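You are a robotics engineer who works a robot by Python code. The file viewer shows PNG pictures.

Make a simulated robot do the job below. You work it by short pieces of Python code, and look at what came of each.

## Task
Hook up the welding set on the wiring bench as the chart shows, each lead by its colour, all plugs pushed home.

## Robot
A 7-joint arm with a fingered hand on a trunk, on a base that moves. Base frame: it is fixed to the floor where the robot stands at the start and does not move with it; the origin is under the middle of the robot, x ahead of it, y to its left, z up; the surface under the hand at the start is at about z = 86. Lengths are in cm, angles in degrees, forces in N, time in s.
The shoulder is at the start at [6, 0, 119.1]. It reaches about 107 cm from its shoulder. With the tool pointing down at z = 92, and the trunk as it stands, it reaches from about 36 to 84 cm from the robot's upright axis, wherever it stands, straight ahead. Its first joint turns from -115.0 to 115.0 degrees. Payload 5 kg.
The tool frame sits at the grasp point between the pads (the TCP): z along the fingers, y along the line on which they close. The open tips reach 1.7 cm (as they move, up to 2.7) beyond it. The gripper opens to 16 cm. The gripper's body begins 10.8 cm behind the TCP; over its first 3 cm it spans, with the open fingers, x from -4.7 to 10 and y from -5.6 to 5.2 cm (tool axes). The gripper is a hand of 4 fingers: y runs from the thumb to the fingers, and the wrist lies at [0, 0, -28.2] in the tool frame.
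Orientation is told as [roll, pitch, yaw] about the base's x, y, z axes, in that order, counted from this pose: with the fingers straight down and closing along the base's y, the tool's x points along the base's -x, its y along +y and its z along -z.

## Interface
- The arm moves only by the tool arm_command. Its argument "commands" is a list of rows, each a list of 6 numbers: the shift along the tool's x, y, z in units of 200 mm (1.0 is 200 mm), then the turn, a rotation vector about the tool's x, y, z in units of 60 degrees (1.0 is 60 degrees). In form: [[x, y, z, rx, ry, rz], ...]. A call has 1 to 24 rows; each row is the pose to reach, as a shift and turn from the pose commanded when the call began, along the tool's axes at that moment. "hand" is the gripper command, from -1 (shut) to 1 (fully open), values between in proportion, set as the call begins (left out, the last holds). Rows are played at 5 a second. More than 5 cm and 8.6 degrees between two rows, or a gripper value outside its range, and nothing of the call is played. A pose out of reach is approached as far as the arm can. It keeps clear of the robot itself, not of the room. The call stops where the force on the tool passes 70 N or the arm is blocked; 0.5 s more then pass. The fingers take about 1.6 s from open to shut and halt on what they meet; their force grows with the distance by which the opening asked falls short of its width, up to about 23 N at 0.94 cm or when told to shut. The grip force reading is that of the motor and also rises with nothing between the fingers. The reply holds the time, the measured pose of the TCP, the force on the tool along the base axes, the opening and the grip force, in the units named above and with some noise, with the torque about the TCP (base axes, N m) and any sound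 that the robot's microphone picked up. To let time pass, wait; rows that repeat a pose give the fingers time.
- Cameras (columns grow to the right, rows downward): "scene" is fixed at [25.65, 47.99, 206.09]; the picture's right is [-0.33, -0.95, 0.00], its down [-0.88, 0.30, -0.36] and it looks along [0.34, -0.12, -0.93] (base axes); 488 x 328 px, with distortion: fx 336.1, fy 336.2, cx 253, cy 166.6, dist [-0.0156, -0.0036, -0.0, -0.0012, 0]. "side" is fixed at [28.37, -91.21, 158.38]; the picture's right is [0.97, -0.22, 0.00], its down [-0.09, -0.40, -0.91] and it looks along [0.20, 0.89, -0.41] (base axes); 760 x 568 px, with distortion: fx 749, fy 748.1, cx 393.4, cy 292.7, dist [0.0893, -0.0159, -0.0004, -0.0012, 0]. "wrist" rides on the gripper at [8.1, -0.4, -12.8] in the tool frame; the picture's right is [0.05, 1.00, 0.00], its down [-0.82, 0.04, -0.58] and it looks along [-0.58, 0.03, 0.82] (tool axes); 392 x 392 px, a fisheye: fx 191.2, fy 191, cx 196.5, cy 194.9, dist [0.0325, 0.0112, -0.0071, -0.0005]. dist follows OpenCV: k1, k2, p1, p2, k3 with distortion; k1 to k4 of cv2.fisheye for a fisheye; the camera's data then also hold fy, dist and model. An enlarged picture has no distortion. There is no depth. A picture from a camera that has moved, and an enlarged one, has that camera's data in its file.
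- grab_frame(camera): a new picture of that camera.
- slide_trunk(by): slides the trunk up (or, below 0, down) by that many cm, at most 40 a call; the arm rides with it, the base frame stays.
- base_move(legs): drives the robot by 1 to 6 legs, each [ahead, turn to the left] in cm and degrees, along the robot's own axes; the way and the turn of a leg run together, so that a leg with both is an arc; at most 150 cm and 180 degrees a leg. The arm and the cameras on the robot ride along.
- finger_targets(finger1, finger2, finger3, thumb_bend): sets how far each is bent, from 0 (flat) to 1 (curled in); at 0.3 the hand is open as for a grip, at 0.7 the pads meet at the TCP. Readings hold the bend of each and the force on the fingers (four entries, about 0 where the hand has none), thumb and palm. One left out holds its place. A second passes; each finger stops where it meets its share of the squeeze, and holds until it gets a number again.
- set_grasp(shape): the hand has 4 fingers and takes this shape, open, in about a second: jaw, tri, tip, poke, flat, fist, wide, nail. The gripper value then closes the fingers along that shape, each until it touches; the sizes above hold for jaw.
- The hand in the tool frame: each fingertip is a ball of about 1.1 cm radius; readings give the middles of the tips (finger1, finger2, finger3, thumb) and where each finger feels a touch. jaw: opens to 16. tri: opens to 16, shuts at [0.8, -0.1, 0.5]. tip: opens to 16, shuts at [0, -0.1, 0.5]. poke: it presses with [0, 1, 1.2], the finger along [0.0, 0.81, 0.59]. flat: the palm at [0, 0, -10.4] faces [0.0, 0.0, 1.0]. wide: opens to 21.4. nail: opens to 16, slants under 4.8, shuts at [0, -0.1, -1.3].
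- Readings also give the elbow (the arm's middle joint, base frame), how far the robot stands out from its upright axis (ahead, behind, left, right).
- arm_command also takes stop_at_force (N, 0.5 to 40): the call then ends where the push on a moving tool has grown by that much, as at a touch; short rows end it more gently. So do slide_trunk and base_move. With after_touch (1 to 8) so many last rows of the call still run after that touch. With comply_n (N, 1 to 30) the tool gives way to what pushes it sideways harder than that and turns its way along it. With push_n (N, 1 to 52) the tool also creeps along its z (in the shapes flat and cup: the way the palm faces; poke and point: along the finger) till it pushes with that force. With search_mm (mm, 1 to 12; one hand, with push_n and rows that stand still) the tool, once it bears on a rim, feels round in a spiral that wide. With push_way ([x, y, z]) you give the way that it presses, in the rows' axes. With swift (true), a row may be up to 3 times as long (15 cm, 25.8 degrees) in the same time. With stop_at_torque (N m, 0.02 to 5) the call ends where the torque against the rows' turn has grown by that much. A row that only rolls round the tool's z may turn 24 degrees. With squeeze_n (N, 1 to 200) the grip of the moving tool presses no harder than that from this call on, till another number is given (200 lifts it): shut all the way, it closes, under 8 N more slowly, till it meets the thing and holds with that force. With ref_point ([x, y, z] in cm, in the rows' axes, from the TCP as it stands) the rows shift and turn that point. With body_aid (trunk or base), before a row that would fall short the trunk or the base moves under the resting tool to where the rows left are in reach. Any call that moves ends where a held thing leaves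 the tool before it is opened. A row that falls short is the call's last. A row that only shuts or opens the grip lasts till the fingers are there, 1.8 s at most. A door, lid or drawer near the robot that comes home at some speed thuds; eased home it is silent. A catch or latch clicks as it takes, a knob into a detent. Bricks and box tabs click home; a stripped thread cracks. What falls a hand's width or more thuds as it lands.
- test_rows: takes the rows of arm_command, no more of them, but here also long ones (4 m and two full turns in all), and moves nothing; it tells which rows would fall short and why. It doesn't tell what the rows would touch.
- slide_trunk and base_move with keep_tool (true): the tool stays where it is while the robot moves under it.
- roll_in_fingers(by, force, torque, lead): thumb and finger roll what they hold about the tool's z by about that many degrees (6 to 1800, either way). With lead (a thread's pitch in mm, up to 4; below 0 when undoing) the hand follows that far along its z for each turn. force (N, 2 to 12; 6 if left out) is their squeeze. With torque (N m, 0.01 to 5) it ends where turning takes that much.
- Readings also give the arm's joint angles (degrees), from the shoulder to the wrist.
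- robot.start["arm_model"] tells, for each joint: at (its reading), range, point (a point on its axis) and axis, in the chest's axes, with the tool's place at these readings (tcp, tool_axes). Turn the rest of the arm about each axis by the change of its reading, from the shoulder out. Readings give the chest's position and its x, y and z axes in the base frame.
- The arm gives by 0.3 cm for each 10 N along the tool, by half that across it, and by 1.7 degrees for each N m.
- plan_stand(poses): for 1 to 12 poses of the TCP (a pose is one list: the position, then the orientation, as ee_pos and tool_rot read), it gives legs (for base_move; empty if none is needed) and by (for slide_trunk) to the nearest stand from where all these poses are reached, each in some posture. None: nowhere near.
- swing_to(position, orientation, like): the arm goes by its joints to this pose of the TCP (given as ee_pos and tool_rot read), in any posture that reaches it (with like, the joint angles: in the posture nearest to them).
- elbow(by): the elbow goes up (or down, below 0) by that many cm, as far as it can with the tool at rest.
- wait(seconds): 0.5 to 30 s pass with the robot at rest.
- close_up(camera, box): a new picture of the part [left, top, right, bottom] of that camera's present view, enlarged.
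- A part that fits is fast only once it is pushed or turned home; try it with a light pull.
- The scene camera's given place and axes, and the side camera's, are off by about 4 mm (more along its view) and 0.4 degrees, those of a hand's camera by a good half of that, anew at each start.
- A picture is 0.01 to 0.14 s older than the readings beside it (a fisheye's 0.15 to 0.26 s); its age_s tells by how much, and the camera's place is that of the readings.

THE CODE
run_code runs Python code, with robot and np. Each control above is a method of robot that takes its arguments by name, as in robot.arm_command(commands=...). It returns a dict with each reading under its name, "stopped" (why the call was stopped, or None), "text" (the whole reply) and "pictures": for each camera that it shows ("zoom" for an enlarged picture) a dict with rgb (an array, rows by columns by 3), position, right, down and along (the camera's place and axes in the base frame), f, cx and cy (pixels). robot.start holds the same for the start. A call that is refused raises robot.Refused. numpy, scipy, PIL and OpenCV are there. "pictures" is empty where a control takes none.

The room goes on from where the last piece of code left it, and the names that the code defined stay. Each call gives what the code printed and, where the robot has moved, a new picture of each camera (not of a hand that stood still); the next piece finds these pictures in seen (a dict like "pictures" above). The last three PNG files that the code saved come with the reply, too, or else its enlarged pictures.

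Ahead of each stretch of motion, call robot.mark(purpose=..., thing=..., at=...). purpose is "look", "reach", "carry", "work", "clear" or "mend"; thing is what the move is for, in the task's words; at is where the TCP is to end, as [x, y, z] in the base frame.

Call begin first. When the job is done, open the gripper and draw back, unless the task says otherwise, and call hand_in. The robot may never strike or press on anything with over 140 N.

Request:
begin()

```text
The code runs in /workdir/runs/start0.
t: 0.0
ee_pos: [52.74, 13.79, 120.67]
tool_rot: [0.0, 0.0, 0.1]
contact_force: [-0.1, -0.1, 0.1]
moment: [0.01, -0.01, 0.02]
width: 15.98
grasp_force: 0.1
shape: jaw
bend: [0.3, 0.3, 0.3, 0.3]
finger forces: [0.1, 0.0, 0.1, 0.0, 0.0, 0.0]
fingertips: [[3.03, 9.02, 0.68], [0.03, 9.0, 0.62], [-2.96, 8.96, 0.62], [-0.03, -9.2, 0.43]]
joint angles: [-9.5, 9.1, 7.8, 98.1, -26.5, 86.6, -97.7]
elbow: [16.11, 2.08, 156.77]
trunk travel left (down, up): [-80.0, 19.0]
robot x, y, heading: [-0.02, -0.25, -0.2]
stands out: [57.8, 30.2, 34.5, 34.5]
chest position: [-0.02, 0.05, 119.05]
chest axes: [[1.0, 0.0, 0.0], [0.0, 1.0, -0.0001], [0.0, 0.0001, 1.0]]
at 0 s; pictures: scene, wrist, side
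```

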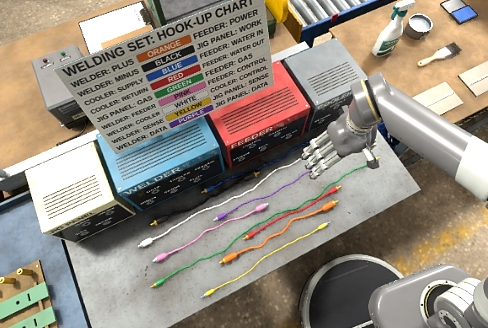

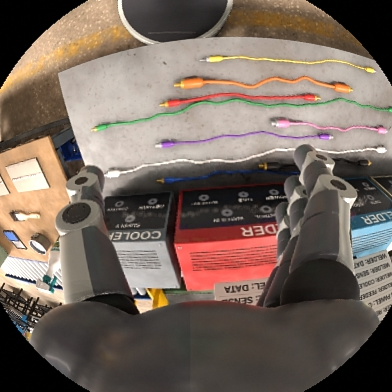

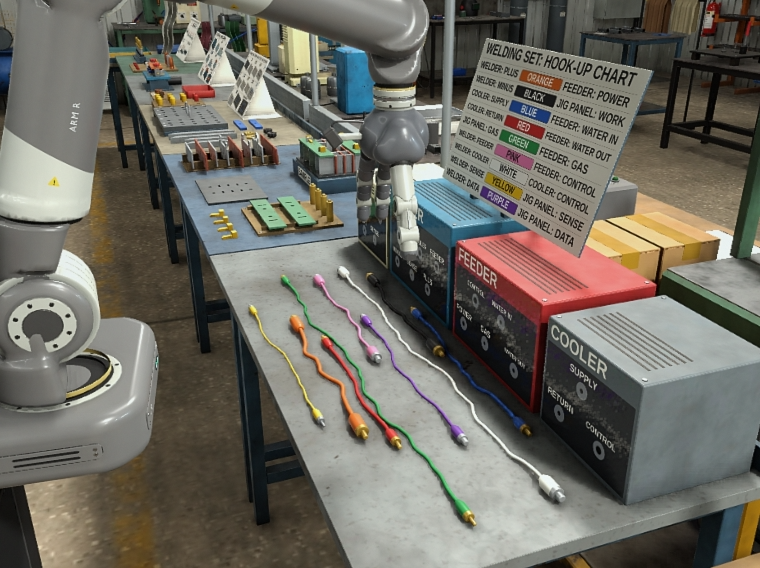

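```python
import json, os
from PIL import Image
print(robot.start.keys())
print(robot.start['arm_model'])
for k,v in robot.start['pictures'].items():
    print(k, {a:b for a,b in v.items() if a!='rgb'}, v['rgb'].shape)
r=robot.close_up(camera='scene', box=[50,0,290,160])
print(r['text']); print({a:b for a,b in r['pictures']['zoom'].items() if a!='rgb'}, r['pictures']['zoom']['rgb'].shape)
r=robot.close_up(camera='side', box=[430,30,670,270])
r=robot.close_up(camera='side', box=[340,190,660,510])
```

```text
dict_keys(['stopped', 'text', 't', 'ee_pos', 'tool_rot', 'contact_force', 'moment', 'width', 'grasp_force', 'shape', 'bend', 'finger forces', 'fingertips', 'joint angles', 'elbow', 'trunk travel left (down, up)', 'robot x, y, heading', 'stands out', 'chest position', 'chest axes', 'pictures', 'arm_model'])
{'at': [-9.5, 9.11, 7.77, 98.09, -26.53, 86.63, -97.7], 'range': [[-112.0, 112.0], [-18.0, 155.0], [-147.0, 147.0], [2.0, 147.0], [-164.0, 164.0], [-164.0, 164.0], [-172.0, 172.0]], 'point': [[6.0, -0.01, -9.99], [6.0, -0.01, 0.01], [7.81, 0.29, 11.47], [15.76, 2.16, 37.59], [28.36, 6.05, 37.66], [52.72, 13.76, 29.8], [52.72, 13.76, 22.8]], 'axis': [[0.0, 0.0001, -1.0], [-0.1651, 0.9863, 0.0001], [0.1562, 0.026, 0.9874], [-0.2952, 0.9552, 0.0215], [0.9112, 0.2882, -0.2943], [0.1159, 0.8582, -0.5001], [-0.0001, 0.0001, -1.0]], 'slides': [False, False, False, False, False, False, False], 'tcp': [52.72, 13.76, 1.62], 'tool_axes': [[-1.0, -0.0001, 0.0001], [-0.0001, 1.0, 0.0001], [-0.0001, 0.0001, -1.0]]}
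scene {'position': array([ 25.65,  47.99, 206.09]), 'right': array([-0.3268, -0.9451,  0.    ]), 'down': array([-0.8819,  0.305 , -0.3594]), 'along': array([ 0.3397, -0.1175, -0.9332]), 'f': 336.1, 'cx': 253.0, 'cy': 166.6, 'fy': 336.2, 'dist': array([-0.0156, -0.0036, -0.    , -0.0012,  0.    ]), 'model': 'radial', 'age_s': 0.101} (328, 488, 3)
wrist {'position': array([ 44.61,  13.36, 133.56]), 'right': array([-0.0513,  0.9987, -0.0024]), 'down': array([0.8144, 0.0433, 0.5787]), 'along': array([ 0.578 ,  0.0278, -0.8156]), 'f': 191.2, 'cx': 196.5, 'cy': 194.9, 'fy': 191.0, 'dist': array([ 0.0325,  0.0112, -0.0071, -0.0005]), 'model': 'fisheye', 'age_s': 0.195} (392, 392, 3)
side {'position': array([ 28.37, -91.21, 158.38]), 'right': array([ 0.9746, -0.2239,  0.    ]), 'down': array([-0.0921, -0.4008, -0.9115]), 'along': array([ 0.2041,  0.8884, -0.4113]), 'f': 749.0, 'cx': 393.4, 'cy': 292.7, 'fy': 748.1, 'dist': array([ 0.0893, -0.0159, -0.0004, -0.0012,  0.    ]), 'model': 'radial', 'age_s': 0.077} (568, 760, 3)
2.02 times; it has an f, cx and cy of its own
{'position': array([ 25.65,  47.99, 206.09]), 'right': array([-0.3268, -0.9451,  0.    ]), 'down': array([-0.8819,  0.305 , -0.3594]), 'along': array([ 0.3397, -0.1175, -0.9332]), 'f': 677.7, 'cx': 412.8, 'cy': 339.8, 'age_s': 0.101} (327, 488, 3)
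at 0 s; pictures: 002_zoom.png, 003_zoom.png, 004_zoom.png
```

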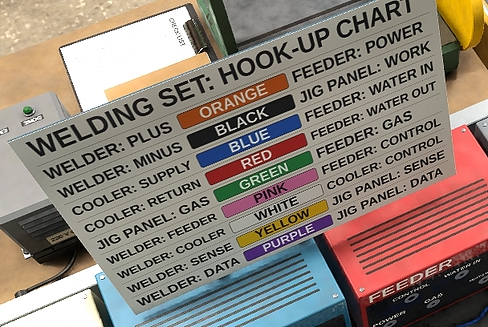

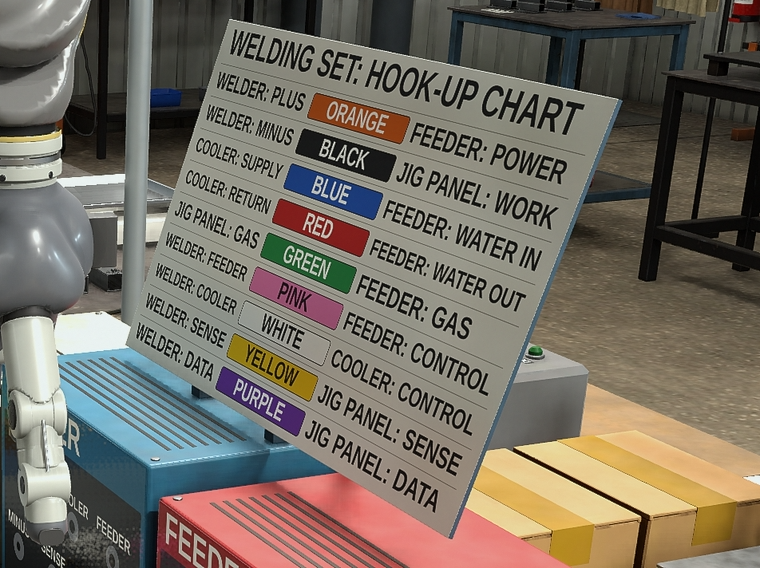

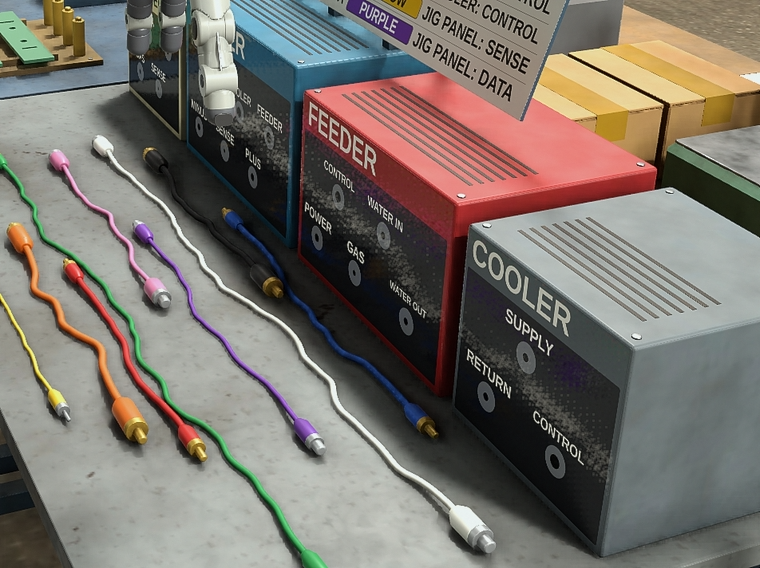

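```python
r=robot.close_up(camera='scene', box=[30,170,150,250]); Z1=r['pictures']['zoom']
r=robot.close_up(camera='scene', box=[115,145,235,225]); Z2=r['pictures']['zoom']
r=robot.close_up(camera='scene', box=[215,105,335,185]); Z3=r['pictures']['zoom']
```

```text
at 0 s; pictures: 005_zoom.png, 006_zoom.png, 007_zoom.png
```

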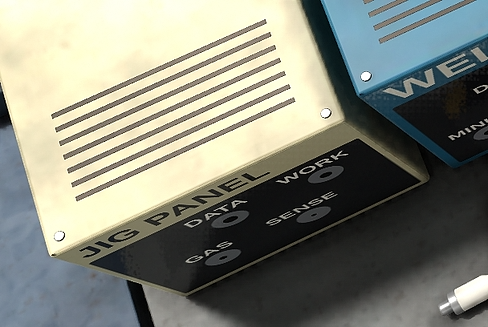

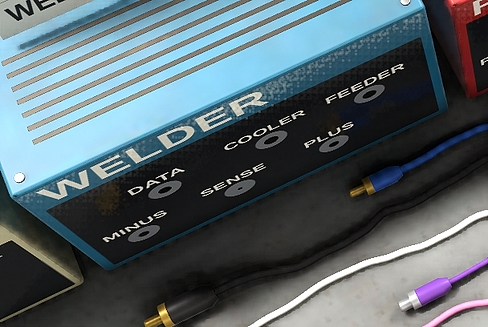

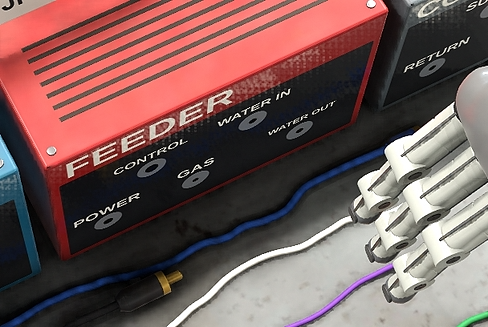

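```python
r=robot.close_up(camera='wrist', box=[80,160,200,280]); W1=r['pictures']['zoom']
r=robot.close_up(camera='wrist', box=[170,150,300,280]); W2=r['pictures']['zoom']
r=robot.close_up(camera='wrist', box=[290,140,392,242]); W3=r['pictures']['zoom']
print({a:b for a,b in W3.items() if a!='rgb'}, W3['rgb'].shape)
```

```text
{'position': array([ 44.61,  13.36, 133.56]), 'right': array([-0.0513,  0.9987, -0.0024]), 'down': array([0.8144, 0.0433, 0.5787]), 'along': array([ 0.578 ,  0.0278, -0.8156]), 'f': 372.4, 'cx': -196.4, 'cy': 208.3, 'age_s': 0.195} (392, 392, 3)
at 0 s; pictures: 008_zoom.png, 009_zoom.png, 010_zoom.png
```

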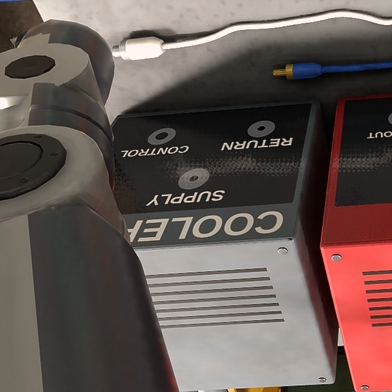

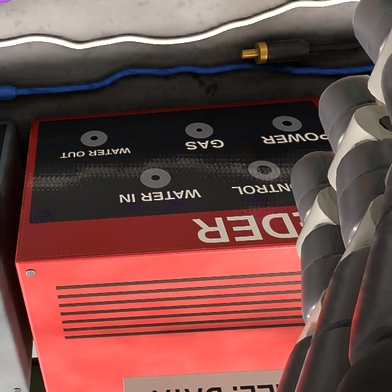

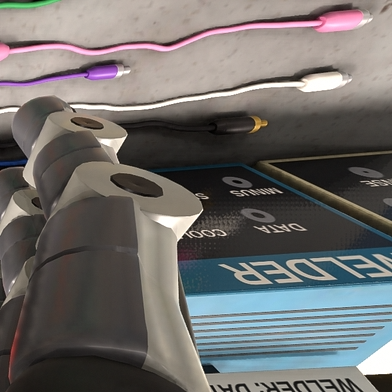

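```python
import cv2, pickle
from PIL import Image, ImageDraw
from scipy.spatial.transform import Rotation as Rot
np.set_printoptions(precision=2, suppress=True, linewidth=160)
def cam_R(c): return np.array([c['right'],c['down'],c['along']],float)
def ray(c,u,v):
    fx=c['f']; fy=c.get('fy',fx)
    K=np.array([[fx,0,c['cx']],[0,fy,c['cy']],[0,0,1.]])
    p=np.array([[[u,v]]],float)
    if 'dist' in c and c.get('model')=='fisheye':
        xd=np.array([(u-c['cx'])/fx,(v-c['cy'])/fy]); td=np.linalg.norm(xd); k=c['dist']; t=td
        for _ in range(30): t=td/(1+k[0]*t**2+k[1]*t**4+k[2]*t**6+k[3]*t**8)
        d=np.array([*(xd/max(td,1e-9)*np.sin(t)),np.cos(t)])
    elif 'dist' in c:
        q=cv2.undistortPoints(p,K,np.array(c['dist'],float))[0,0]; d=np.array([q[0],q[1],1])
    else:
        d=np.array([(u-c['cx'])/fx,(v-c['cy'])/fy,1])
    d=cam_R(c).T@d
    return np.array(c['position'],float), d/np.linalg.norm(d)
def proj(c,P):
    P=np.atleast_2d(np.array(P,float)); q=(P-np.array(c['position']))@cam_R(c).T
    fx=c['f']; fy=c.get('fy',fx)
    if 'dist' in c and c.get('model')=='fisheye':
        r=np.linalg.norm(q[:,:2],axis=1); t=np.arctan2(r,q[:,2]); k=c['dist']
        td=t*(1+k[0]*t**2+k[1]*t**4+k[2]*t**6+k[3]*t**8); x=q[:,:2]/np.maximum(r,1e-9)[:,None]*td[:,None]
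    elif 'dist' in c:
        x=q[:,:2]/q[:,2:]; k1,k2,p1,p2,k3=c['dist']; r2=(x**2).sum(1); s=1+k1*r2+k2*r2**2+k3*r2**3
        x=np.stack([x[:,0]*s+2*p1*x[:,0]*x[:,1]+p2*(r2+2*x[:,0]**2), x[:,1]*s+p1*(r2+2*x[:,1]**2)+2*p2*x[:,0]*x[:,1]],1)
    else: x=q[:,:2]/q[:,2:]
    o=np.stack([x[:,0]*fx+c['cx'],x[:,1]*fy+c['cy']],1)
    return o[0] if len(o)==1 else o
def onplane(c,u,v,ax,val):
    o,d=ray(c,u,v); return o+d*(val-o[ax])/d[ax]
def tri(obs):
    A=np.zeros((3,3)); b=np.zeros(3); R=[]
    for c,u,v in obs:
        o,d=ray(c,u,v); M=np.eye(3)-np.outer(d,d); A+=M; b+=M@o; R.append((o,M))
    P=np.linalg.solve(A,b)
    return P,[round(float(np.linalg.norm(M@(P-o))),2) for o,M in R]
def zoom(cam,box): return robot.close_up(camera=cam,box=[float(x) for x in box])['pictures']['zoom']
def save(img,name,scale=1,grid=0):
    im=Image.fromarray(np.ascontiguousarray(img))
    if scale!=1: im=im.resize((int(im.width*scale),int(im.height*scale)),Image.BICUBIC)
    if grid:
        d=ImageDraw.Draw(im)
        for x in range(0,img.shape[1],grid):
            d.line([((x+.5)*scale,0),((x+.5)*scale,6)],fill=(255,255,0)); d.text(((x+.5)*scale+2,6),str(x),fill=(255,255,0))
        for y in range(0,img.shape[0],grid):
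            d.line([(0,(y+.5)*scale),(6,(y+.5)*scale)],fill=(255,255,0)); d.text((8,(y+.5)*scale-4),str(y),fill=(255,255,0))
    im.save(name)
S0=robot.start['pictures']
D1=zoom('side',[530,345,657,472+0])
D2=zoom('side',[440,270,567,397])
D3=zoom('side',[350,205,477,332])
print(D1['rgb'].shape,D1['f'])
```

```text
(568, 760, 3) 3369.6
at 0 s; pictures: 011_zoom.png, 012_zoom.png, 013_zoom.png
```

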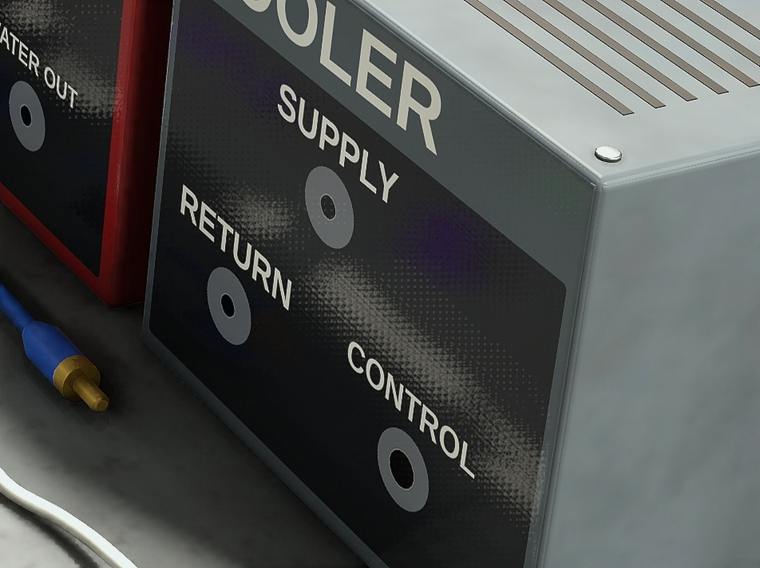

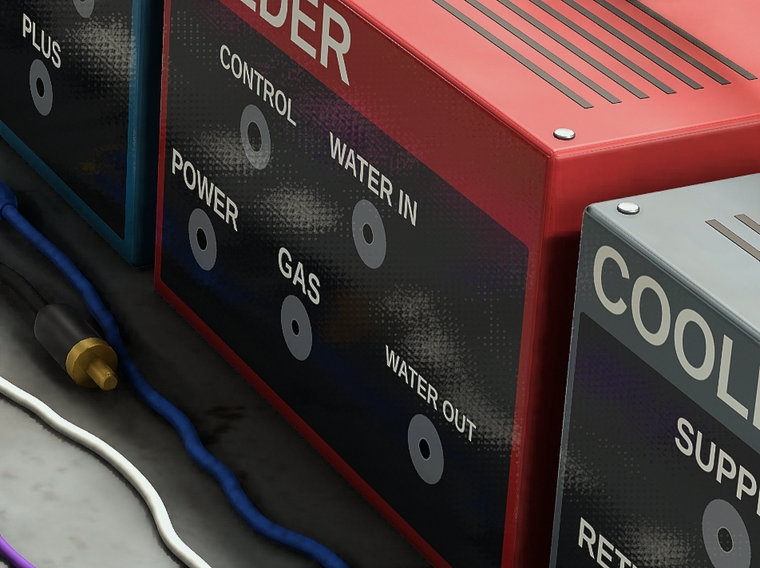

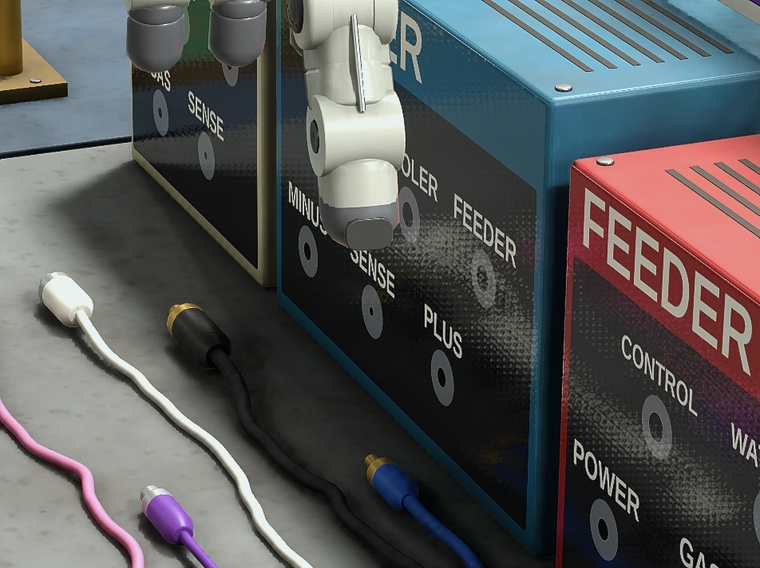

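```python
obs={
'C_SUPPLY':[(D1,329,207),(W1,193,179)],
'C_RETURN':[(D1,228,305),(W1,261,129),(Z3,432,68)],
'C_CONTROL':[(D1,402,469),(W1,161,135)],
'F_CONTROL':[(D2,255,137),(W2,264,170),(Z3,152,168)],
'F_WIN':[(D2,369,234),(W2,156,178),(Z3,252,120)],
'F_POWER':[(D2,202,239),(W2,287,123),(Z3,107,221)],
'F_GAS':[(D2,296,328),(W2,199,131),(Z3,195,180)],
'F_WOUT':[(D2,425,449),(W2,94,138),(Z3,299,131)],
'W_MINUS':[(D3,307,251),(Z2,143,234),(W3,238,182)],
'W_SENSE':[(D3,371,312),(Z2,239,189)],
'W_PLUS':[(D3,442,377),(Z2,333,144)],
'W_FEEDER':[(D3,483,278),(Z2,369,94)],
'W_COOLER':[(D3,409,213),(Z2,270,140)],
'W_DATA':[(W3,257,215),(Z2,165,189)],
'J_GAS':[(D3,160,113),(Z1,223,259)],
'J_SENSE':[(D3,206,156),(Z1,313,215),(W3,371,173)],
}
for k,o in obs.items():
    print(k,*tri(o))
```

```text
C_SUPPLY [78.11 -2.41 98.16] [0.23, 0.23]
C_RETURN [77.02  2.44 91.25] [0.15, 0.51, 0.5]
C_CONTROL [78.83 -7.89 91.16] [0.17, 0.17]
F_CONTROL [72.68 32.02 98.2 ] [0.14, 0.37, 0.34]
F_WIN [74.19 22.24 98.19] [0.17, 0.39, 0.34]
F_POWER [72.09 36.55 91.13] [0.08, 0.37, 0.36]
F_GAS [73.38 27.62 91.19] [0.14, 0.49, 0.44]
F_WOUT [74.93 16.78 91.19] [0.15, 0.44, 0.44]
W_MINUS [66.95 72.18 91.02] [0.11, 0.32, 0.43]
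W_SENSE [68.04 63.34 90.91] [0.13, 0.13]
W_PLUS [69.36 54.38 90.99] [0.16, 0.16]
W_FEEDER [70.02 49.9  98.  ] [0.15, 0.15]
W_COOLER [68.76 58.88 98.  ] [0.15, 0.15]
W_DATA [67.64 68.15 97.92] [0.31, 0.31]
J_GAS [63.25 95.98 90.89] [0.11, 0.11]
J_SENSE [64.65 88.06 91.07] [0.17, 0.31, 0.46]
at 0 s; pictures: none, as the robot has not moved
```

```python
P1=zoom('side',[290,385,417,480])
P2=zoom('side',[430,410,590,535])
P3=zoom('side',[240,255,390,367])
```

```text
at 0 s; pictures: 014_zoom.png, 015_zoom.png, 016_zoom.png
```

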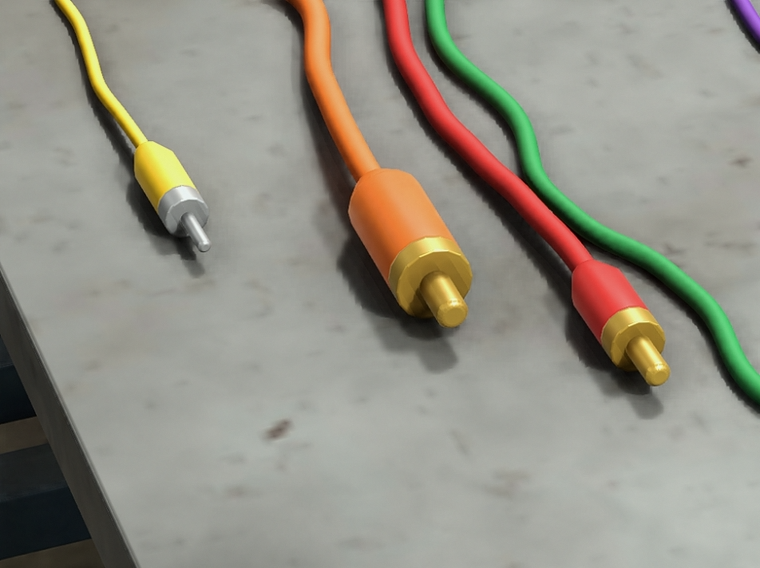

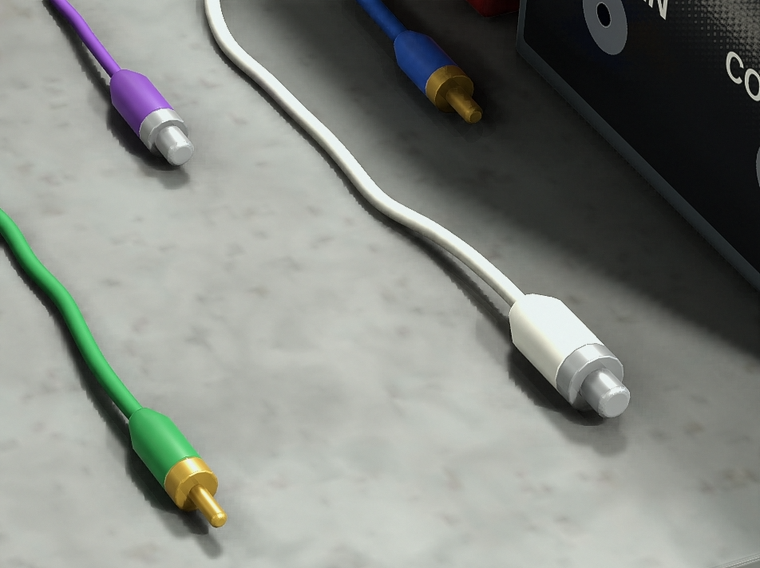

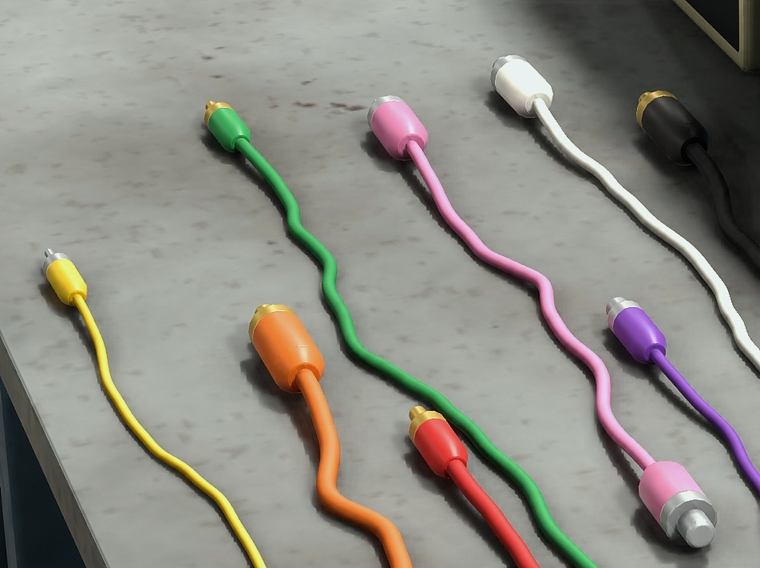

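```python
Q1=zoom('scene',[130,205,260,305])
Q2=zoom('scene',[200,175,340,269])
Q3=zoom('scene',[280,130,400,210])
```

```text
at 0 s; pictures: 017_zoom.png, 018_zoom.png, 019_zoom.png
```

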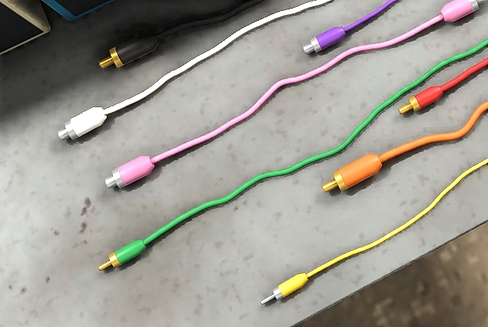

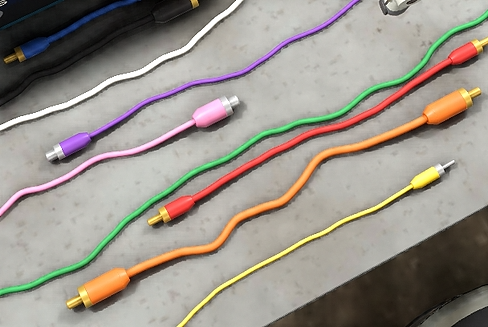

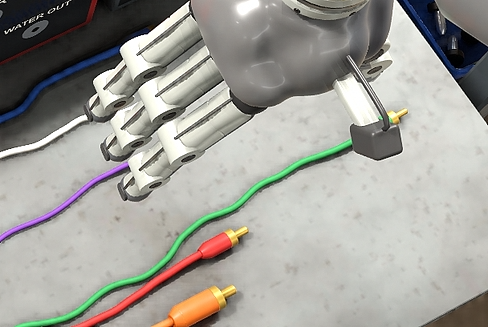

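```python
def ortho(cams,z,xr=(25,90),yr=(-25,110),s=8):
    xs=np.arange(xr[1],xr[0],-1/s); ys=np.arange(yr[1],yr[0],-1/s)
    Y,X=np.meshgrid(ys,xs); P=np.stack([X.ravel(),Y.ravel(),np.full(X.size,z)],1)
    out=np.zeros((*X.shape,3),np.uint8)
    for c in cams:
        uv=proj(c,P).reshape(*X.shape,2).astype(np.float32); h,w=c['rgb'].shape[:2]
        im=cv2.remap(c['rgb'],uv[...,0],uv[...,1],cv2.INTER_CUBIC)
        m=(uv[...,0]>0)&(uv[...,0]<w-1)&(uv[...,1]>0)&(uv[...,1]<h-1)
        out[m]=im[m]
    im=Image.fromarray(out); d=ImageDraw.Draw(im)
    for x in range(int(np.ceil(xr[0]/10))*10,int(xr[1]),10):
        v=(xr[1]-x)*s; d.line([(0,v),(10,v)],fill=(255,255,0)); d.text((12,v-5),str(x),fill=(255,255,0))
        for y in range(int(np.ceil(yr[0]/10))*10,int(yr[1]),10):
            u=(yr[1]-y)*s; d.ellipse([u-1,v-1,u+1,v+1],fill=(0,255,255))
    for y in range(int(np.ceil(yr[0]/10))*10,int(yr[1]),10):
        u=(yr[1]-y)*s; d.line([(u,0),(u,10)],fill=(255,255,0)); d.text((u+2,10),str(y),fill=(255,255,0))
    return im
def tiles(cam,box,nx,ny):
    l,t,r,b=box; o=[]
    for i in range(nx):
        for j in range(ny):
            o.append(zoom(cam,[l+(r-l)*i/nx-2,t+(b-t)*j/ny-2,l+(r-l)*(i+1)/nx+2,t+(b-t)*(j+1)/ny+2]))
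    return o
T0=tiles('scene',[40,100,430,324],3,3)
ortho([S0['scene']]+T0,86.8).save('o1.png')
T1=tiles('side',[200,220,680,560],2,2)
ortho([S0['side']]+T1,86.8).save('o2.png')
ortho([S0['wrist']],86.8).save('o3.png')
```

```text
at 0 s; pictures: o1.png, o2.png, o3.png
```

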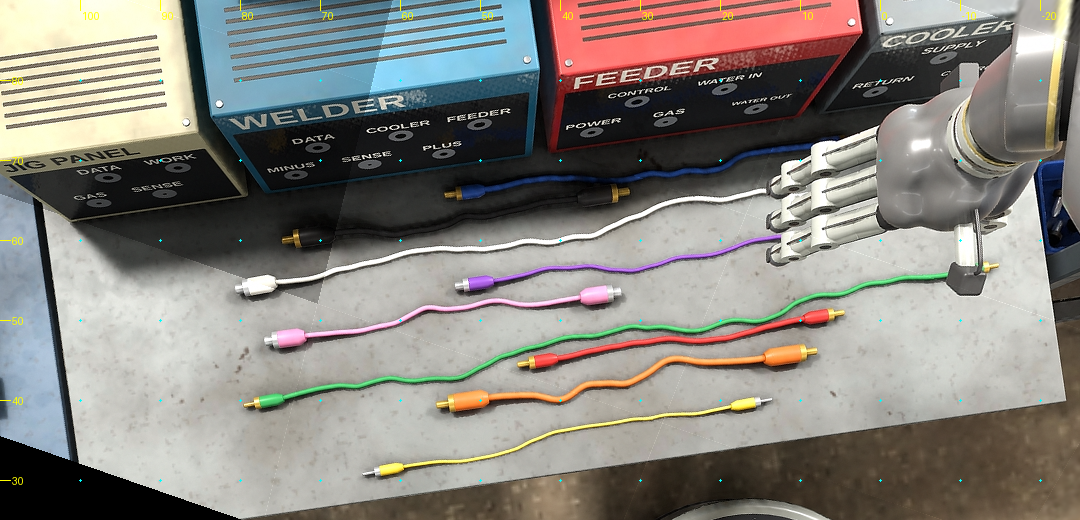

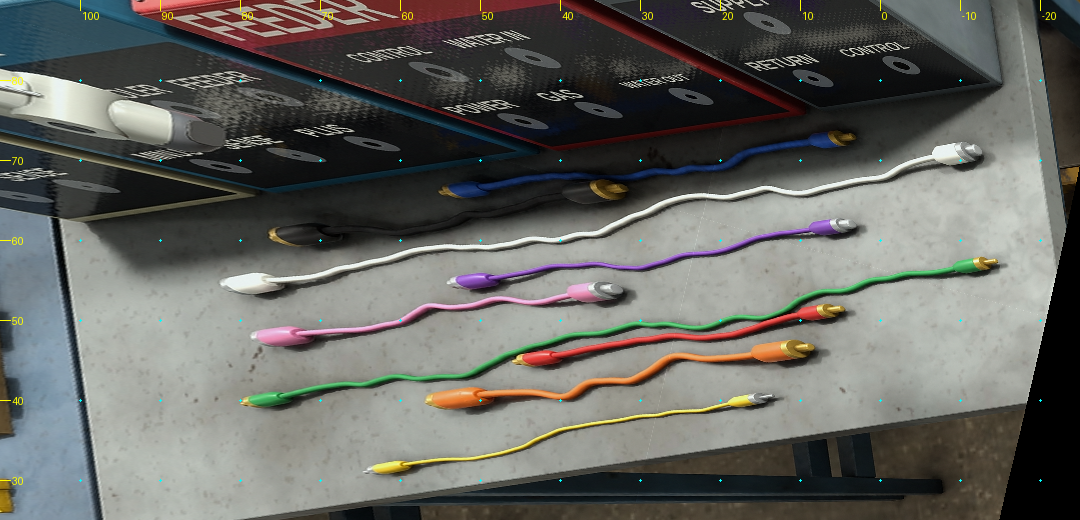

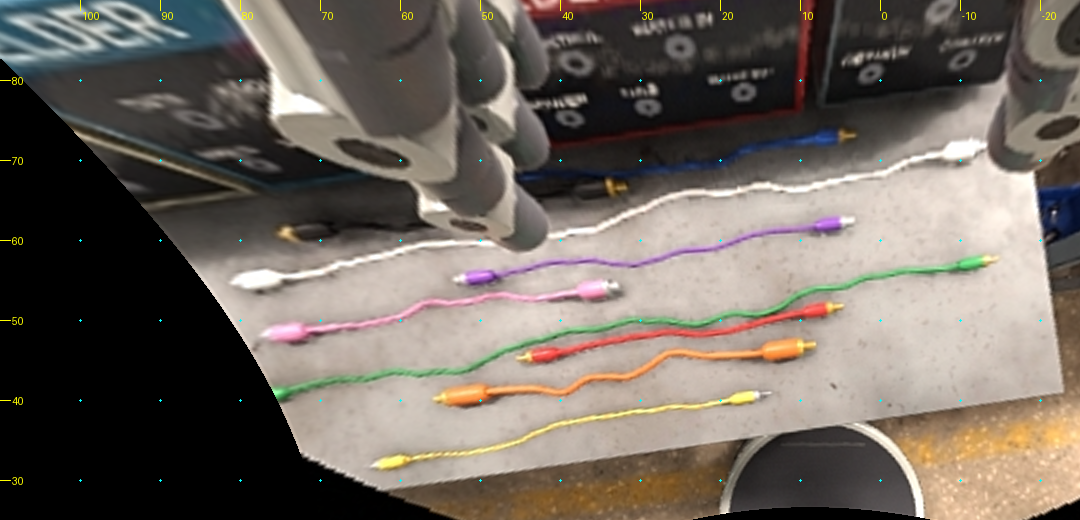

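```python
H1=zoom('side',[310,90,470,270])
H2=zoom('scene',[290,70,400,185])
H3=zoom('side',[0,200,400,568])
```

```text
at 0 s; pictures: 033_zoom.png, 034_zoom.png, 035_zoom.png
```

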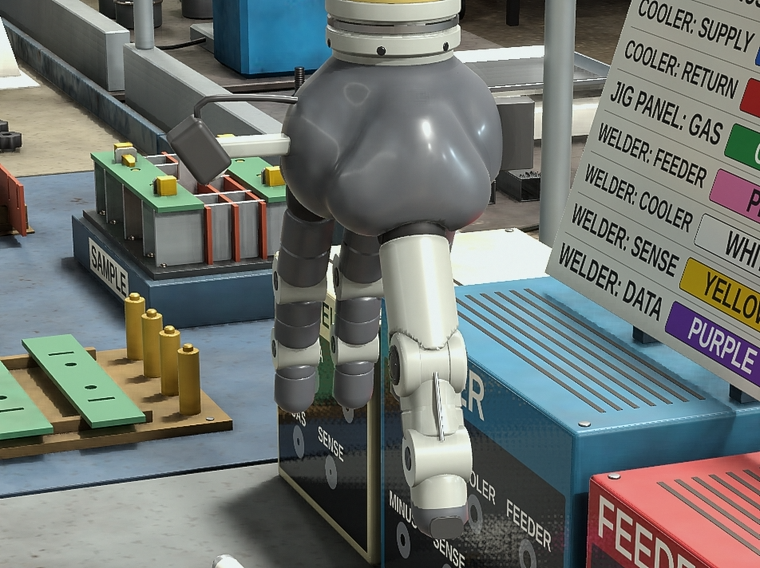

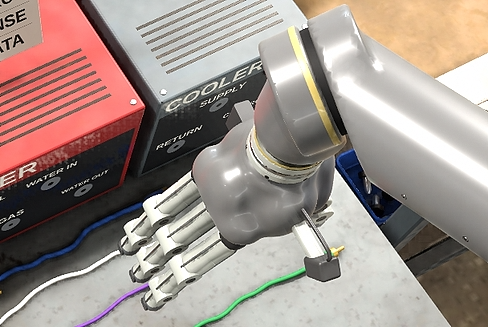

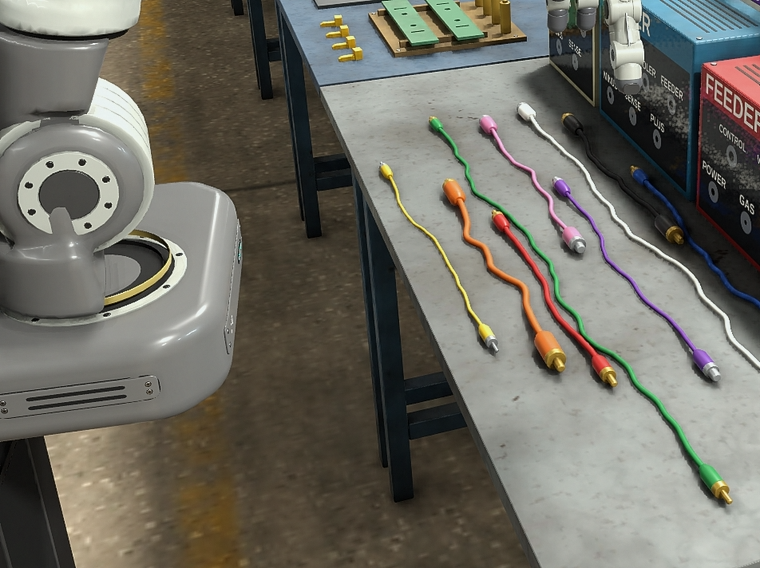

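```python
robot.mark(purpose='reach', thing='plug of the first lead', at=[52.7,13.8,120.7])
r=robot.set_grasp(shape='tip'); print(r['text'])
H1=zoom('side',[310,90,470,270])
H2=zoom('scene',[285,90,395,195])
```

```text
t: 0.9
ee_pos: [52.74, 13.79, 120.67]
tool_rot: [0.0, 0.0, 0.1]
contact_force: [0.0, -0.4, 0.6]
moment: [0.01, 0.0, 0.04]
width: 15.98
grasp_force: 0.0
shape: tip
bend: [0.01, 0.3, 0.01, 0.25]
finger forces: [0.0, 0.1, 0.0, 0.0, 0.1, 0.0]
fingertips: [[3.07, 12.4, -1.41], [0.03, 9.0, 0.62], [-3.01, 12.34, -1.38], [-0.04, -9.27, 0.42]]
joint angles: [-9.5, 9.1, 7.8, 98.1, -26.5, 86.6, -97.7]
elbow: [16.11, 2.08, 156.77]
trunk travel left (down, up): [-80.0, 19.0]
robot x, y, heading: [-0.02, -0.25, -0.2]
stands out: [57.8, 30.2, 34.5, 34.5]
chest position: [-0.01, 0.05, 119.05]
chest axes: [[1.0, 0.0, -0.0001], [0.0, 1.0, -0.0001], [0.0001, 0.0001, 1.0]]
at 1 s; pictures: scene, wrist, side, 037_zoom.png, 038_zoom.png
```

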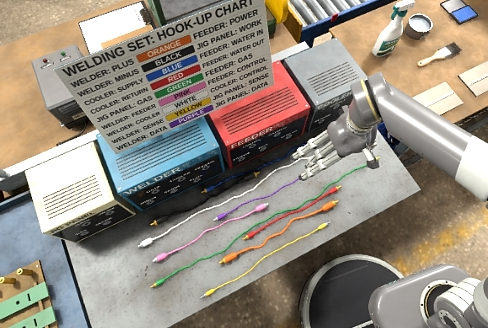

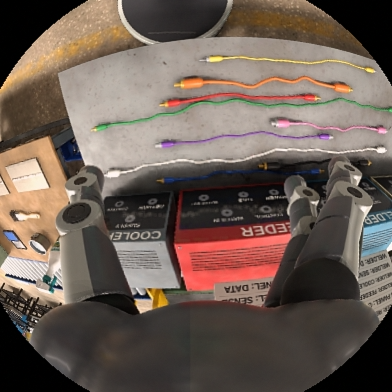

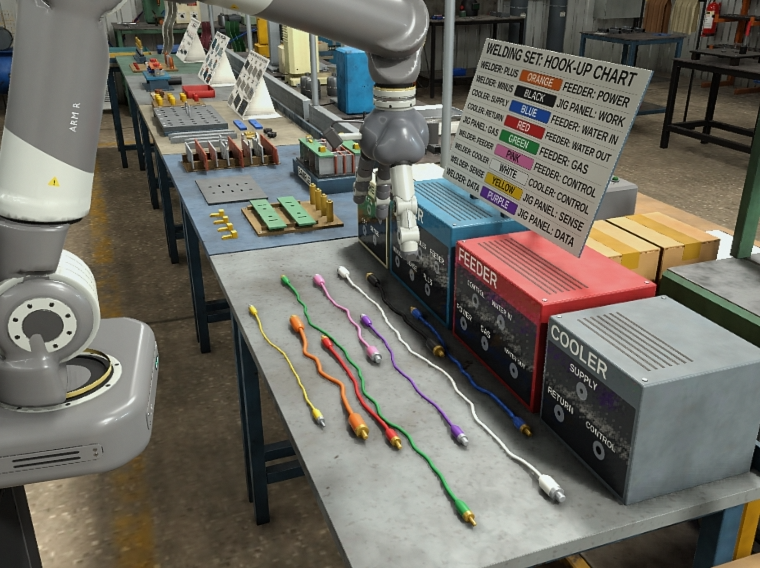

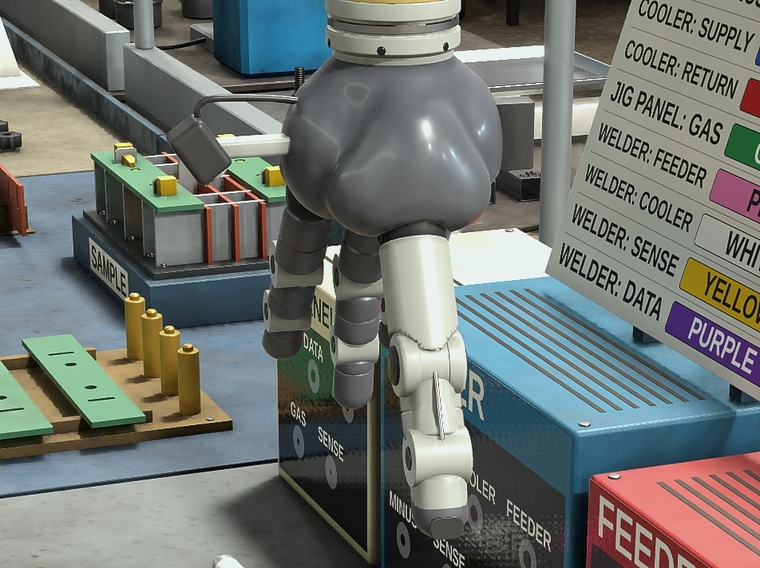

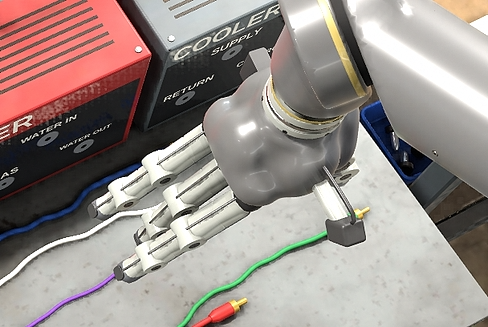

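```python
S1=dict(seen)
SK={k:tri(o)[0] for k,o in obs.items()}
A=np.array(list(SK.values()))
m=A[:,:2].mean(0); U_,s_,Vt=np.linalg.svd(A[:,:2]-m); ud=Vt[0]*np.sign(Vt[0][1]); print('u dir',ud,np.degrees(np.arctan2(-ud[0],ud[1])))
nd=np.array([ud[1],-ud[0]])
for k,p in SK.items(): print(k, round((p[:2]-m)@ud,2), round((p[:2]-m)@nd,2), round(p[2],2))
# table legs, chart corners
print('leg',onplane(H3,400,500,2,0),onplane(H3,315,237,2,0))
sc=S0['scene']; sd=S0['side']
print('chart LL',tri([(sc,114,152),(sd,443,176)]),'LR',tri([(sc,271,87),(sd,580,257)]),'UL',tri([(sc,54,69),(sd,487,38)]))
print('table edge',onplane(sc,420,190,2,86),onplane(sc,200,312,2,86), onplane(sd,213,257,2,86),onplane(sd,350,560,2,86))
print('feeder top corner',tri([(D2,563,133),(Z3,370,3)]), tri([(D3,604,161),(Z3,51,151)]))
```

```text
u dir [-0.15  0.99] 8.415166383803667
C_SUPPLY -45.32 0.24 98.16
C_RETURN -40.36 -0.13 91.25
C_CONTROL -50.85 0.14 91.16
F_CONTROL -10.46 -0.09 98.2
F_WIN -20.36 -0.03 98.19
F_POWER -5.9 -0.02 91.13
F_GAS -14.92 -0.04 91.19
F_WOUT -25.87 -0.1 91.19
W_MINUS 30.09 0.11 91.02
W_SENSE 21.19 -0.11 90.91
W_PLUS 12.14 -0.11 90.99
W_FEEDER 7.61 -0.12 98.0
W_COOLER 16.68 -0.04 98.0
W_DATA 26.01 0.21 97.92
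J_GAS 54.18 -0.06 90.89
J_SENSE 46.14 0.16 91.07
leg [29.59 93.72  0.  ] [ 13.65 207.25   0.  ]
chart LL (array([ 78.84,  75.12, 110.58]), [0.22, 0.22]) LR (array([ 86.75,  20.45, 109.81]), [0.68, 0.68]) UL (array([ 88.1 ,  76.05, 140.81]), [0.03, 0.03])
table edge [ 40.01 -23.26  86.  ] [26.61 66.08 86.  ] [23.49 97.76 86.  ] [ 39.8  -16.26  86.  ]
feeder top corner (array([ 76.94,  11.17, 107.14]), [0.12, 0.12]) (array([ 72.66,  40.5 , 107.07]), [0.11, 0.11])
at 1 s; pictures: none, as the robot has not moved
```

```python
AM=robot.start['arm_model']
Jp=np.array(AM['point']); Ja=np.array(AM['axis']); Ja/=np.linalg.norm(Ja,axis=1)[:,None]; Q0=np.array(AM['at']); JR=np.array(AM['range'])
R0=np.diag([-1.,1,-1])
def rodr(a,t):
    K=np.array([[0,-a[2],a[1]],[a[2],0,-a[0]],[-a[1],a[0],0]]); return np.eye(3)+np.sin(t)*K+(1-np.cos(t))*K@K
def fk(q,full=False):
    R=np.eye(3); t=np.zeros(3); P=[];Ax=[]
    for i in range(7):
        P.append(R@Jp[i]+t); Ax.append(R@Ja[i])
        Ri=rodr(Ja[i],np.radians(q[i]-Q0[i])); t=R@(Jp[i]-Ri@Jp[i])+t; R=R@Ri
    p=R@np.array(AM['tcp'])+t; Rt=R@R0
    return (p,Rt,np.array(P),np.array(Ax)) if full else (p,Rt)
def ik(p,Rt,q0,it=60,lim=True,wn=0.0):
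    q=np.array(q0,float)
    for _ in range(it):
        pc,Rc,P,Ax=fk(q,True)
        e=np.r_[p-pc,30*Rot.from_matrix(Rt@Rc.T).as_rotvec()]
        if np.linalg.norm(e)<0.02: break
        J=np.vstack([np.cross(Ax,pc-P).T,30*Ax.T])
        n=np.linalg.norm(e); e=e*min(1,12/n)
        act=np.ones(7)
        for _2 in range(3):
            Jw=J*act; dq=np.degrees(Jw.T@np.linalg.solve(Jw@Jw.T+1.0*np.eye(6),e))
            bad=((q+dq<JR[:,0])|(q+dq>JR[:,1]))&(act>0)
            if not bad.any(): break
            act[bad]=0
        q=np.clip(q+dq,JR[:,0],JR[:,1])
    pc,Rc=fk(q); return q,np.linalg.norm(np.r_[p-pc,30*Rot.from_matrix(Rt@Rc.T).as_rotvec()])
def rpy2R(r): return Rot.from_euler('xyz',r,degrees=True).as_matrix()@R0
def R2rpy(R): return Rot.from_matrix(R@R0.T).as_euler('xyz',degrees=True)
PHI=8.4; UD=np.array([-np.sin(np.radians(PHI)),np.cos(np.radians(PHI)),0]); ND=np.array([UD[1],-UD[0],0]); ORG=np.r_[m,0]; EZ=np.array([0,0,1.])
def B(u,w,z): return ORG+u*UD-w*ND+z*EZ
def toB(p): d=np.array(p)-ORG; return np.array([d@UD,-d@ND,d[2]])
def graspR(head,tilt,cfg,roll=0):
    """head: pin heading deg; cfg 'F' camera towards pin, 'R' camera over the cord; roll about pin (+ lifts spare fingers)"""
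    a=np.array([np.cos(np.radians(head)),np.sin(np.radians(head)),0]); t=np.radians(tilt)
    z=a*np.sin(t)-EZ*np.cos(t); x=(a*np.cos(t)+EZ*np.sin(t))*(1 if cfg=='F' else -1); y=np.cross(z,x)
    R=np.stack([x,y,z],1)
    s=np.sign(np.cross(a,y)[2]); return rodr(a,np.radians(roll)*s)@R
def chest(u,w,hd,z=119.05):
    return B(u,w,z),rodr(EZ,np.radians(hd))
def family(p,R,ch,n=40,seed=0):
    rg=np.random.default_rng(seed); pc=ch[1].T@(p-ch[0]); Rc=ch[1].T@R; out=[]
    for i in range(n):
        q0=np.array([rg.uniform(-70,70),rg.uniform(0,70),rg.uniform(-50,50),rg.uniform(50,120),rg.uniform(-150,150),rg.uniform(-120,120),rg.uniform(-160,160)])
        q,e=ik(pc,Rc,q0)
        if e<0.1: out.append(q)
    return np.array(out)
print(R2rpy(graspR(PHI,30,'R')),R2rpy(graspR(PHI,55,'F')), toB([0,0,0]))
def elbow_up(p,R,ch,s6=1):
    F=family(p,R,ch,24)
    if len(F)==0: return None
    F=F[F[:,5]*s6>0]
    if len(F)==0: return None
    return F[np.argmin(np.abs(F[:,2]))]
ch=chest(0,80,PHI)
for nm,(u,w,z,hd,tl,cf) in {'insR_left':(54,3,91,PHI,30,'R'),'insR_mid':(0,3,91,PHI,30,'R'),'insR_right':(-51,3,91,PHI,30,'R'),
 'insF_left':(54,3,91,PHI,55,'F'),'insF_mid':(0,3,91,PHI,55,'F'),'insF_right':(-51,3,91,PHI,55,'F'),
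 'pickL_R':(36,10,87,PHI+90,30,'R'),'pickL_R mid':(5,26,87,PHI+90,30,'R'),'pickL_F':(36,25,87,PHI+90,55,'F'),'pickL_F mid':(5,26,87,PHI+90,55,'F'),
 'pickR_R':(-30,26,87,PHI-90,30,'R'),'pickR_R mid':(-5,18,87,PHI-90,30,'R'),'pickR_F':(-51,8,87,PHI-90,55,'F'),'pickR_F mid':(-5,18,87,PHI-90,55,'F')}.items():
    print(nm,elbow_up(B(u,w,z),graspR(hd,tl,cf),ch),elbow_up(B(u,w,z),graspR(hd,tl,cf),ch,-1))
```

```text
[  0.  -30.    8.4] [   0.    55.  -171.6] [-31.53  76.67   0.  ]
insR_left None None
insR_mid [ -0.83  44.08  -1.07  98.26   2.4    8.88 -96.4 ] [  -3.5    44.19   -4.58   98.21 -158.43   -9.37   75.08]
insR_right [  42.37   74.16    1.61   36.88    9.33   56.76 -160.38] [  44.21   74.31    7.38   36.84 -147.38  -56.04   51.83]
insF_left [-65.3   78.12 -39.02  53.7  -32.22  29.68 168.22] [-48.64  72.33  -0.45  53.62 115.53 -45.17  27.6 ]
insF_mid [-21.09  50.04 -24.47 113.49 157.65  42.61 -74.01] [  9.29  47.22  10.74 113.52  15.69 -41.12  88.93]
insF_right [ 36.46  70.17 -19.93  61.84  84.68  54.38 -36.7 ] [ 44.88  68.52  -3.63  61.84 -82.22 -45.02 168.89]
pickL_R [-16.57  60.69   3.97  71.07  23.18  51.91 158.64] [ -21.88   60.74   -5.07   71.03 -118.62  -55.57    2.36]
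pickL_R mid [ 16.34  41.84   6.63 113.37  30.03  45.56 120.77] [   6.13   41.76   -5.39  113.35 -114.88  -51.38  -40.76]
pickL_F [-13.66  53.75   1.34 106.28  73.19  60.2  -81.51] [-27.63  55.14 -15.29 106.29 -61.8  -73.93 136.08]
pickL_F mid [ 15.49  54.36  -6.14 105.12  39.59  80.25 -93.49] [  24.14   54.24    4.18  105.1  -104.37  -72.91  133.59]
pickR_R [ 19.02  42.96   0.82 110.15 -72.55  38.16  27.5 ] [  21.97   43.06    4.38  110.13  124.94  -40.28 -130.73]
pickR_R mid [-11.93  48.39  -3.54  97.76 -53.03  54.02  25.4 ] [ -13.32   48.48   -5.34   97.74  157.05  -53.3  -127.31]
pickR_F [  23.02   75.93    0.2    52.71  -88.58   61.65 -171.47] [ 20.5   76.01  -5.27  52.76 129.38 -58.96  39.87]
pickR_F mid [ -17.01   59.96    1.21   89.49  -81.29   81.92 -144.35] [-22.83  60.21  -6.7   89.47 150.14 -76.88  77.65]
at 1 s; pictures: none, as the robot has not moved
```

```python
def show_family(p,R,ch,n=60):
    F=family(p,R,ch,n)
    if len(F)==0: print('  none'); return
    F=F[np.abs(F[:,2])<75]
    for s in (1,-1):
        G=F[F[:,5]*s>0]; G=G[np.argsort(G[:,2])]
        for q in G[::max(1,len(G)//6)]:
            e=fk(q,True)[2][3]; print('  ',np.round(q).astype(int),'elbow z',round(e[2]+ch[0][2]))
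for zt in (112,):
  ch=chest(-5,78,PHI,zt)
  for nm,(u,w,z,hd,tl,cf) in {'pickL_R':(36,10,87,PHI+90,30,'R'),'pickL_R mid':(5,26,87,PHI+90,30,'R'),'insR_mid':(0,3,91,PHI,30,'R'),'insR_left':(46,3,91,PHI,30,'R')}.items():
    print(nm); show_family(B(u,w,z),graspR(hd,tl,cf),ch)
```

```text
pickL_R
   [-56  72 -64  72  66  94 136] elbow z 122
   [-41  58 -30  72  46  69 148] elbow z 130
   [-22  54   3  72  21  54 166] elbow z 132
   [-19  54   8  72  16  53 169] elbow z 131
   [  -4   59   35   72  -15   49 -171] elbow z 129
   [  -2   60   38   72  -20   49 -169] elbow z 128
   [   9   72   64   72  -57   57 -151] elbow z 122
   [ -36   56  -21   72 -105  -65    7] elbow z 131
   [ -25   54   -3   72 -124  -57   12] elbow z 132
   [ -16   55   13   72 -142  -52   20] elbow z 131
   [  -7   58   29   72 -161  -49   30] elbow z 130
   [  6  68  56  72 163 -53  52] elbow z 125
   [  8  71  61  72 157 -55  57] elbow z 123
pickL_R mid
   [-33  40 -45 119  49  74 101] elbow z 140
   [-20  34 -30 119  44  64 109] elbow z 142
   [-10  32 -18 119  40  58 115] elbow z 143
   [ 17  31  13 119  26  46 131] elbow z 143
   [ 25  32  23 119  20  43 138] elbow z 143
   [ 48  44  52 119 -15  38 170] elbow z 138
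   [  57   55   65  119  -42   43 -170] elbow z 133
   [  59   59   69  119  -50   46 -165] elbow z 131
   [-29  38 -40 119 -93 -71 -37] elbow z 141
   [  -4   31  -10  119 -113  -55  -33] elbow z 143
   [   4   30   -1  119 -120  -51  -30] elbow z 143
   [  24   32   22  119 -137  -43  -20] elbow z 143
   [  42   39   43  119 -162  -38   -1] elbow z 140
   [ 56  53  64 119 163 -42  30] elbow z 134
   [ 58  56  66 119 159 -44  34] elbow z 133
   [ 61  63  72 119 149 -49  44] elbow z 129
insR_mid
   [ -48   53  -59  102   70   42 -153] elbow z 134
   [ -34   41  -38  102   53   26 -139] elbow z 139
   [ -23   37  -23  102   33   19 -121] elbow z 141
   [ -9  35  -5 102  -5  15 -87] elbow z 141
   [ -2  35   4 102 -23  16 -72] elbow z 141
   [ 12  37  22 102 -55  22 -49] elbow z 141
   [ 26  42  41 102 -79  32 -38] elbow z 139
   [-45  50 -55 102 -93 -38  48] elbow z 135
   [ -32   40  -35  102 -118  -24   56] elbow z 139
   [ -20   36  -19  102 -146  -17   75] elbow z 141
   [ -14   35  -11  102 -163  -16   89] elbow z 141
   [ -1  35   6 102 161 -16 120] elbow z 141
   [ 12  37  22 102 136 -22 142] elbow z 141
   [ 20  40  33 102 124 -27 153] elbow z 140
   [ 34  49  54 102 110 -42 165] elbow z 136
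insR_left
   [-65  81 -75  45  42  68 -83] elbow z 117
   [-56  69 -36  45   0  57 -66] elbow z 123
   [-49  65 -16  45 -24  57 -56] elbow z 125
   [-47  65 -11  45 -30  57 -53] elbow z 125
   [-41  65   6  45 -48  60 -48] elbow z 125
   [-38  65  12  45 -56  62 -46] elbow z 125
   [-34  66  23  45 -68  65 -43] elbow z 124
   [-27  71  45  45 -92  73 -42] elbow z 122
   [ -65   81  -75   45 -101  -68  134] elbow z 117
   [ -56   68  -36   45 -150  -57  145] elbow z 123
   [ -52   66  -24   45 -163  -57  150] elbow z 124
   [-41  65   6  45 164 -60 165] elbow z 125
   [-40  65   7  45 162 -60 165] elbow z 125
   [-39  65  10  45 159 -61 167] elbow z 125
   [-37  65  16  45 154 -63 169] elbow z 125
   [-35  66  20  45 150 -64 171] elbow z 124
at 1 s; pictures: none, as the robot has not moved
```

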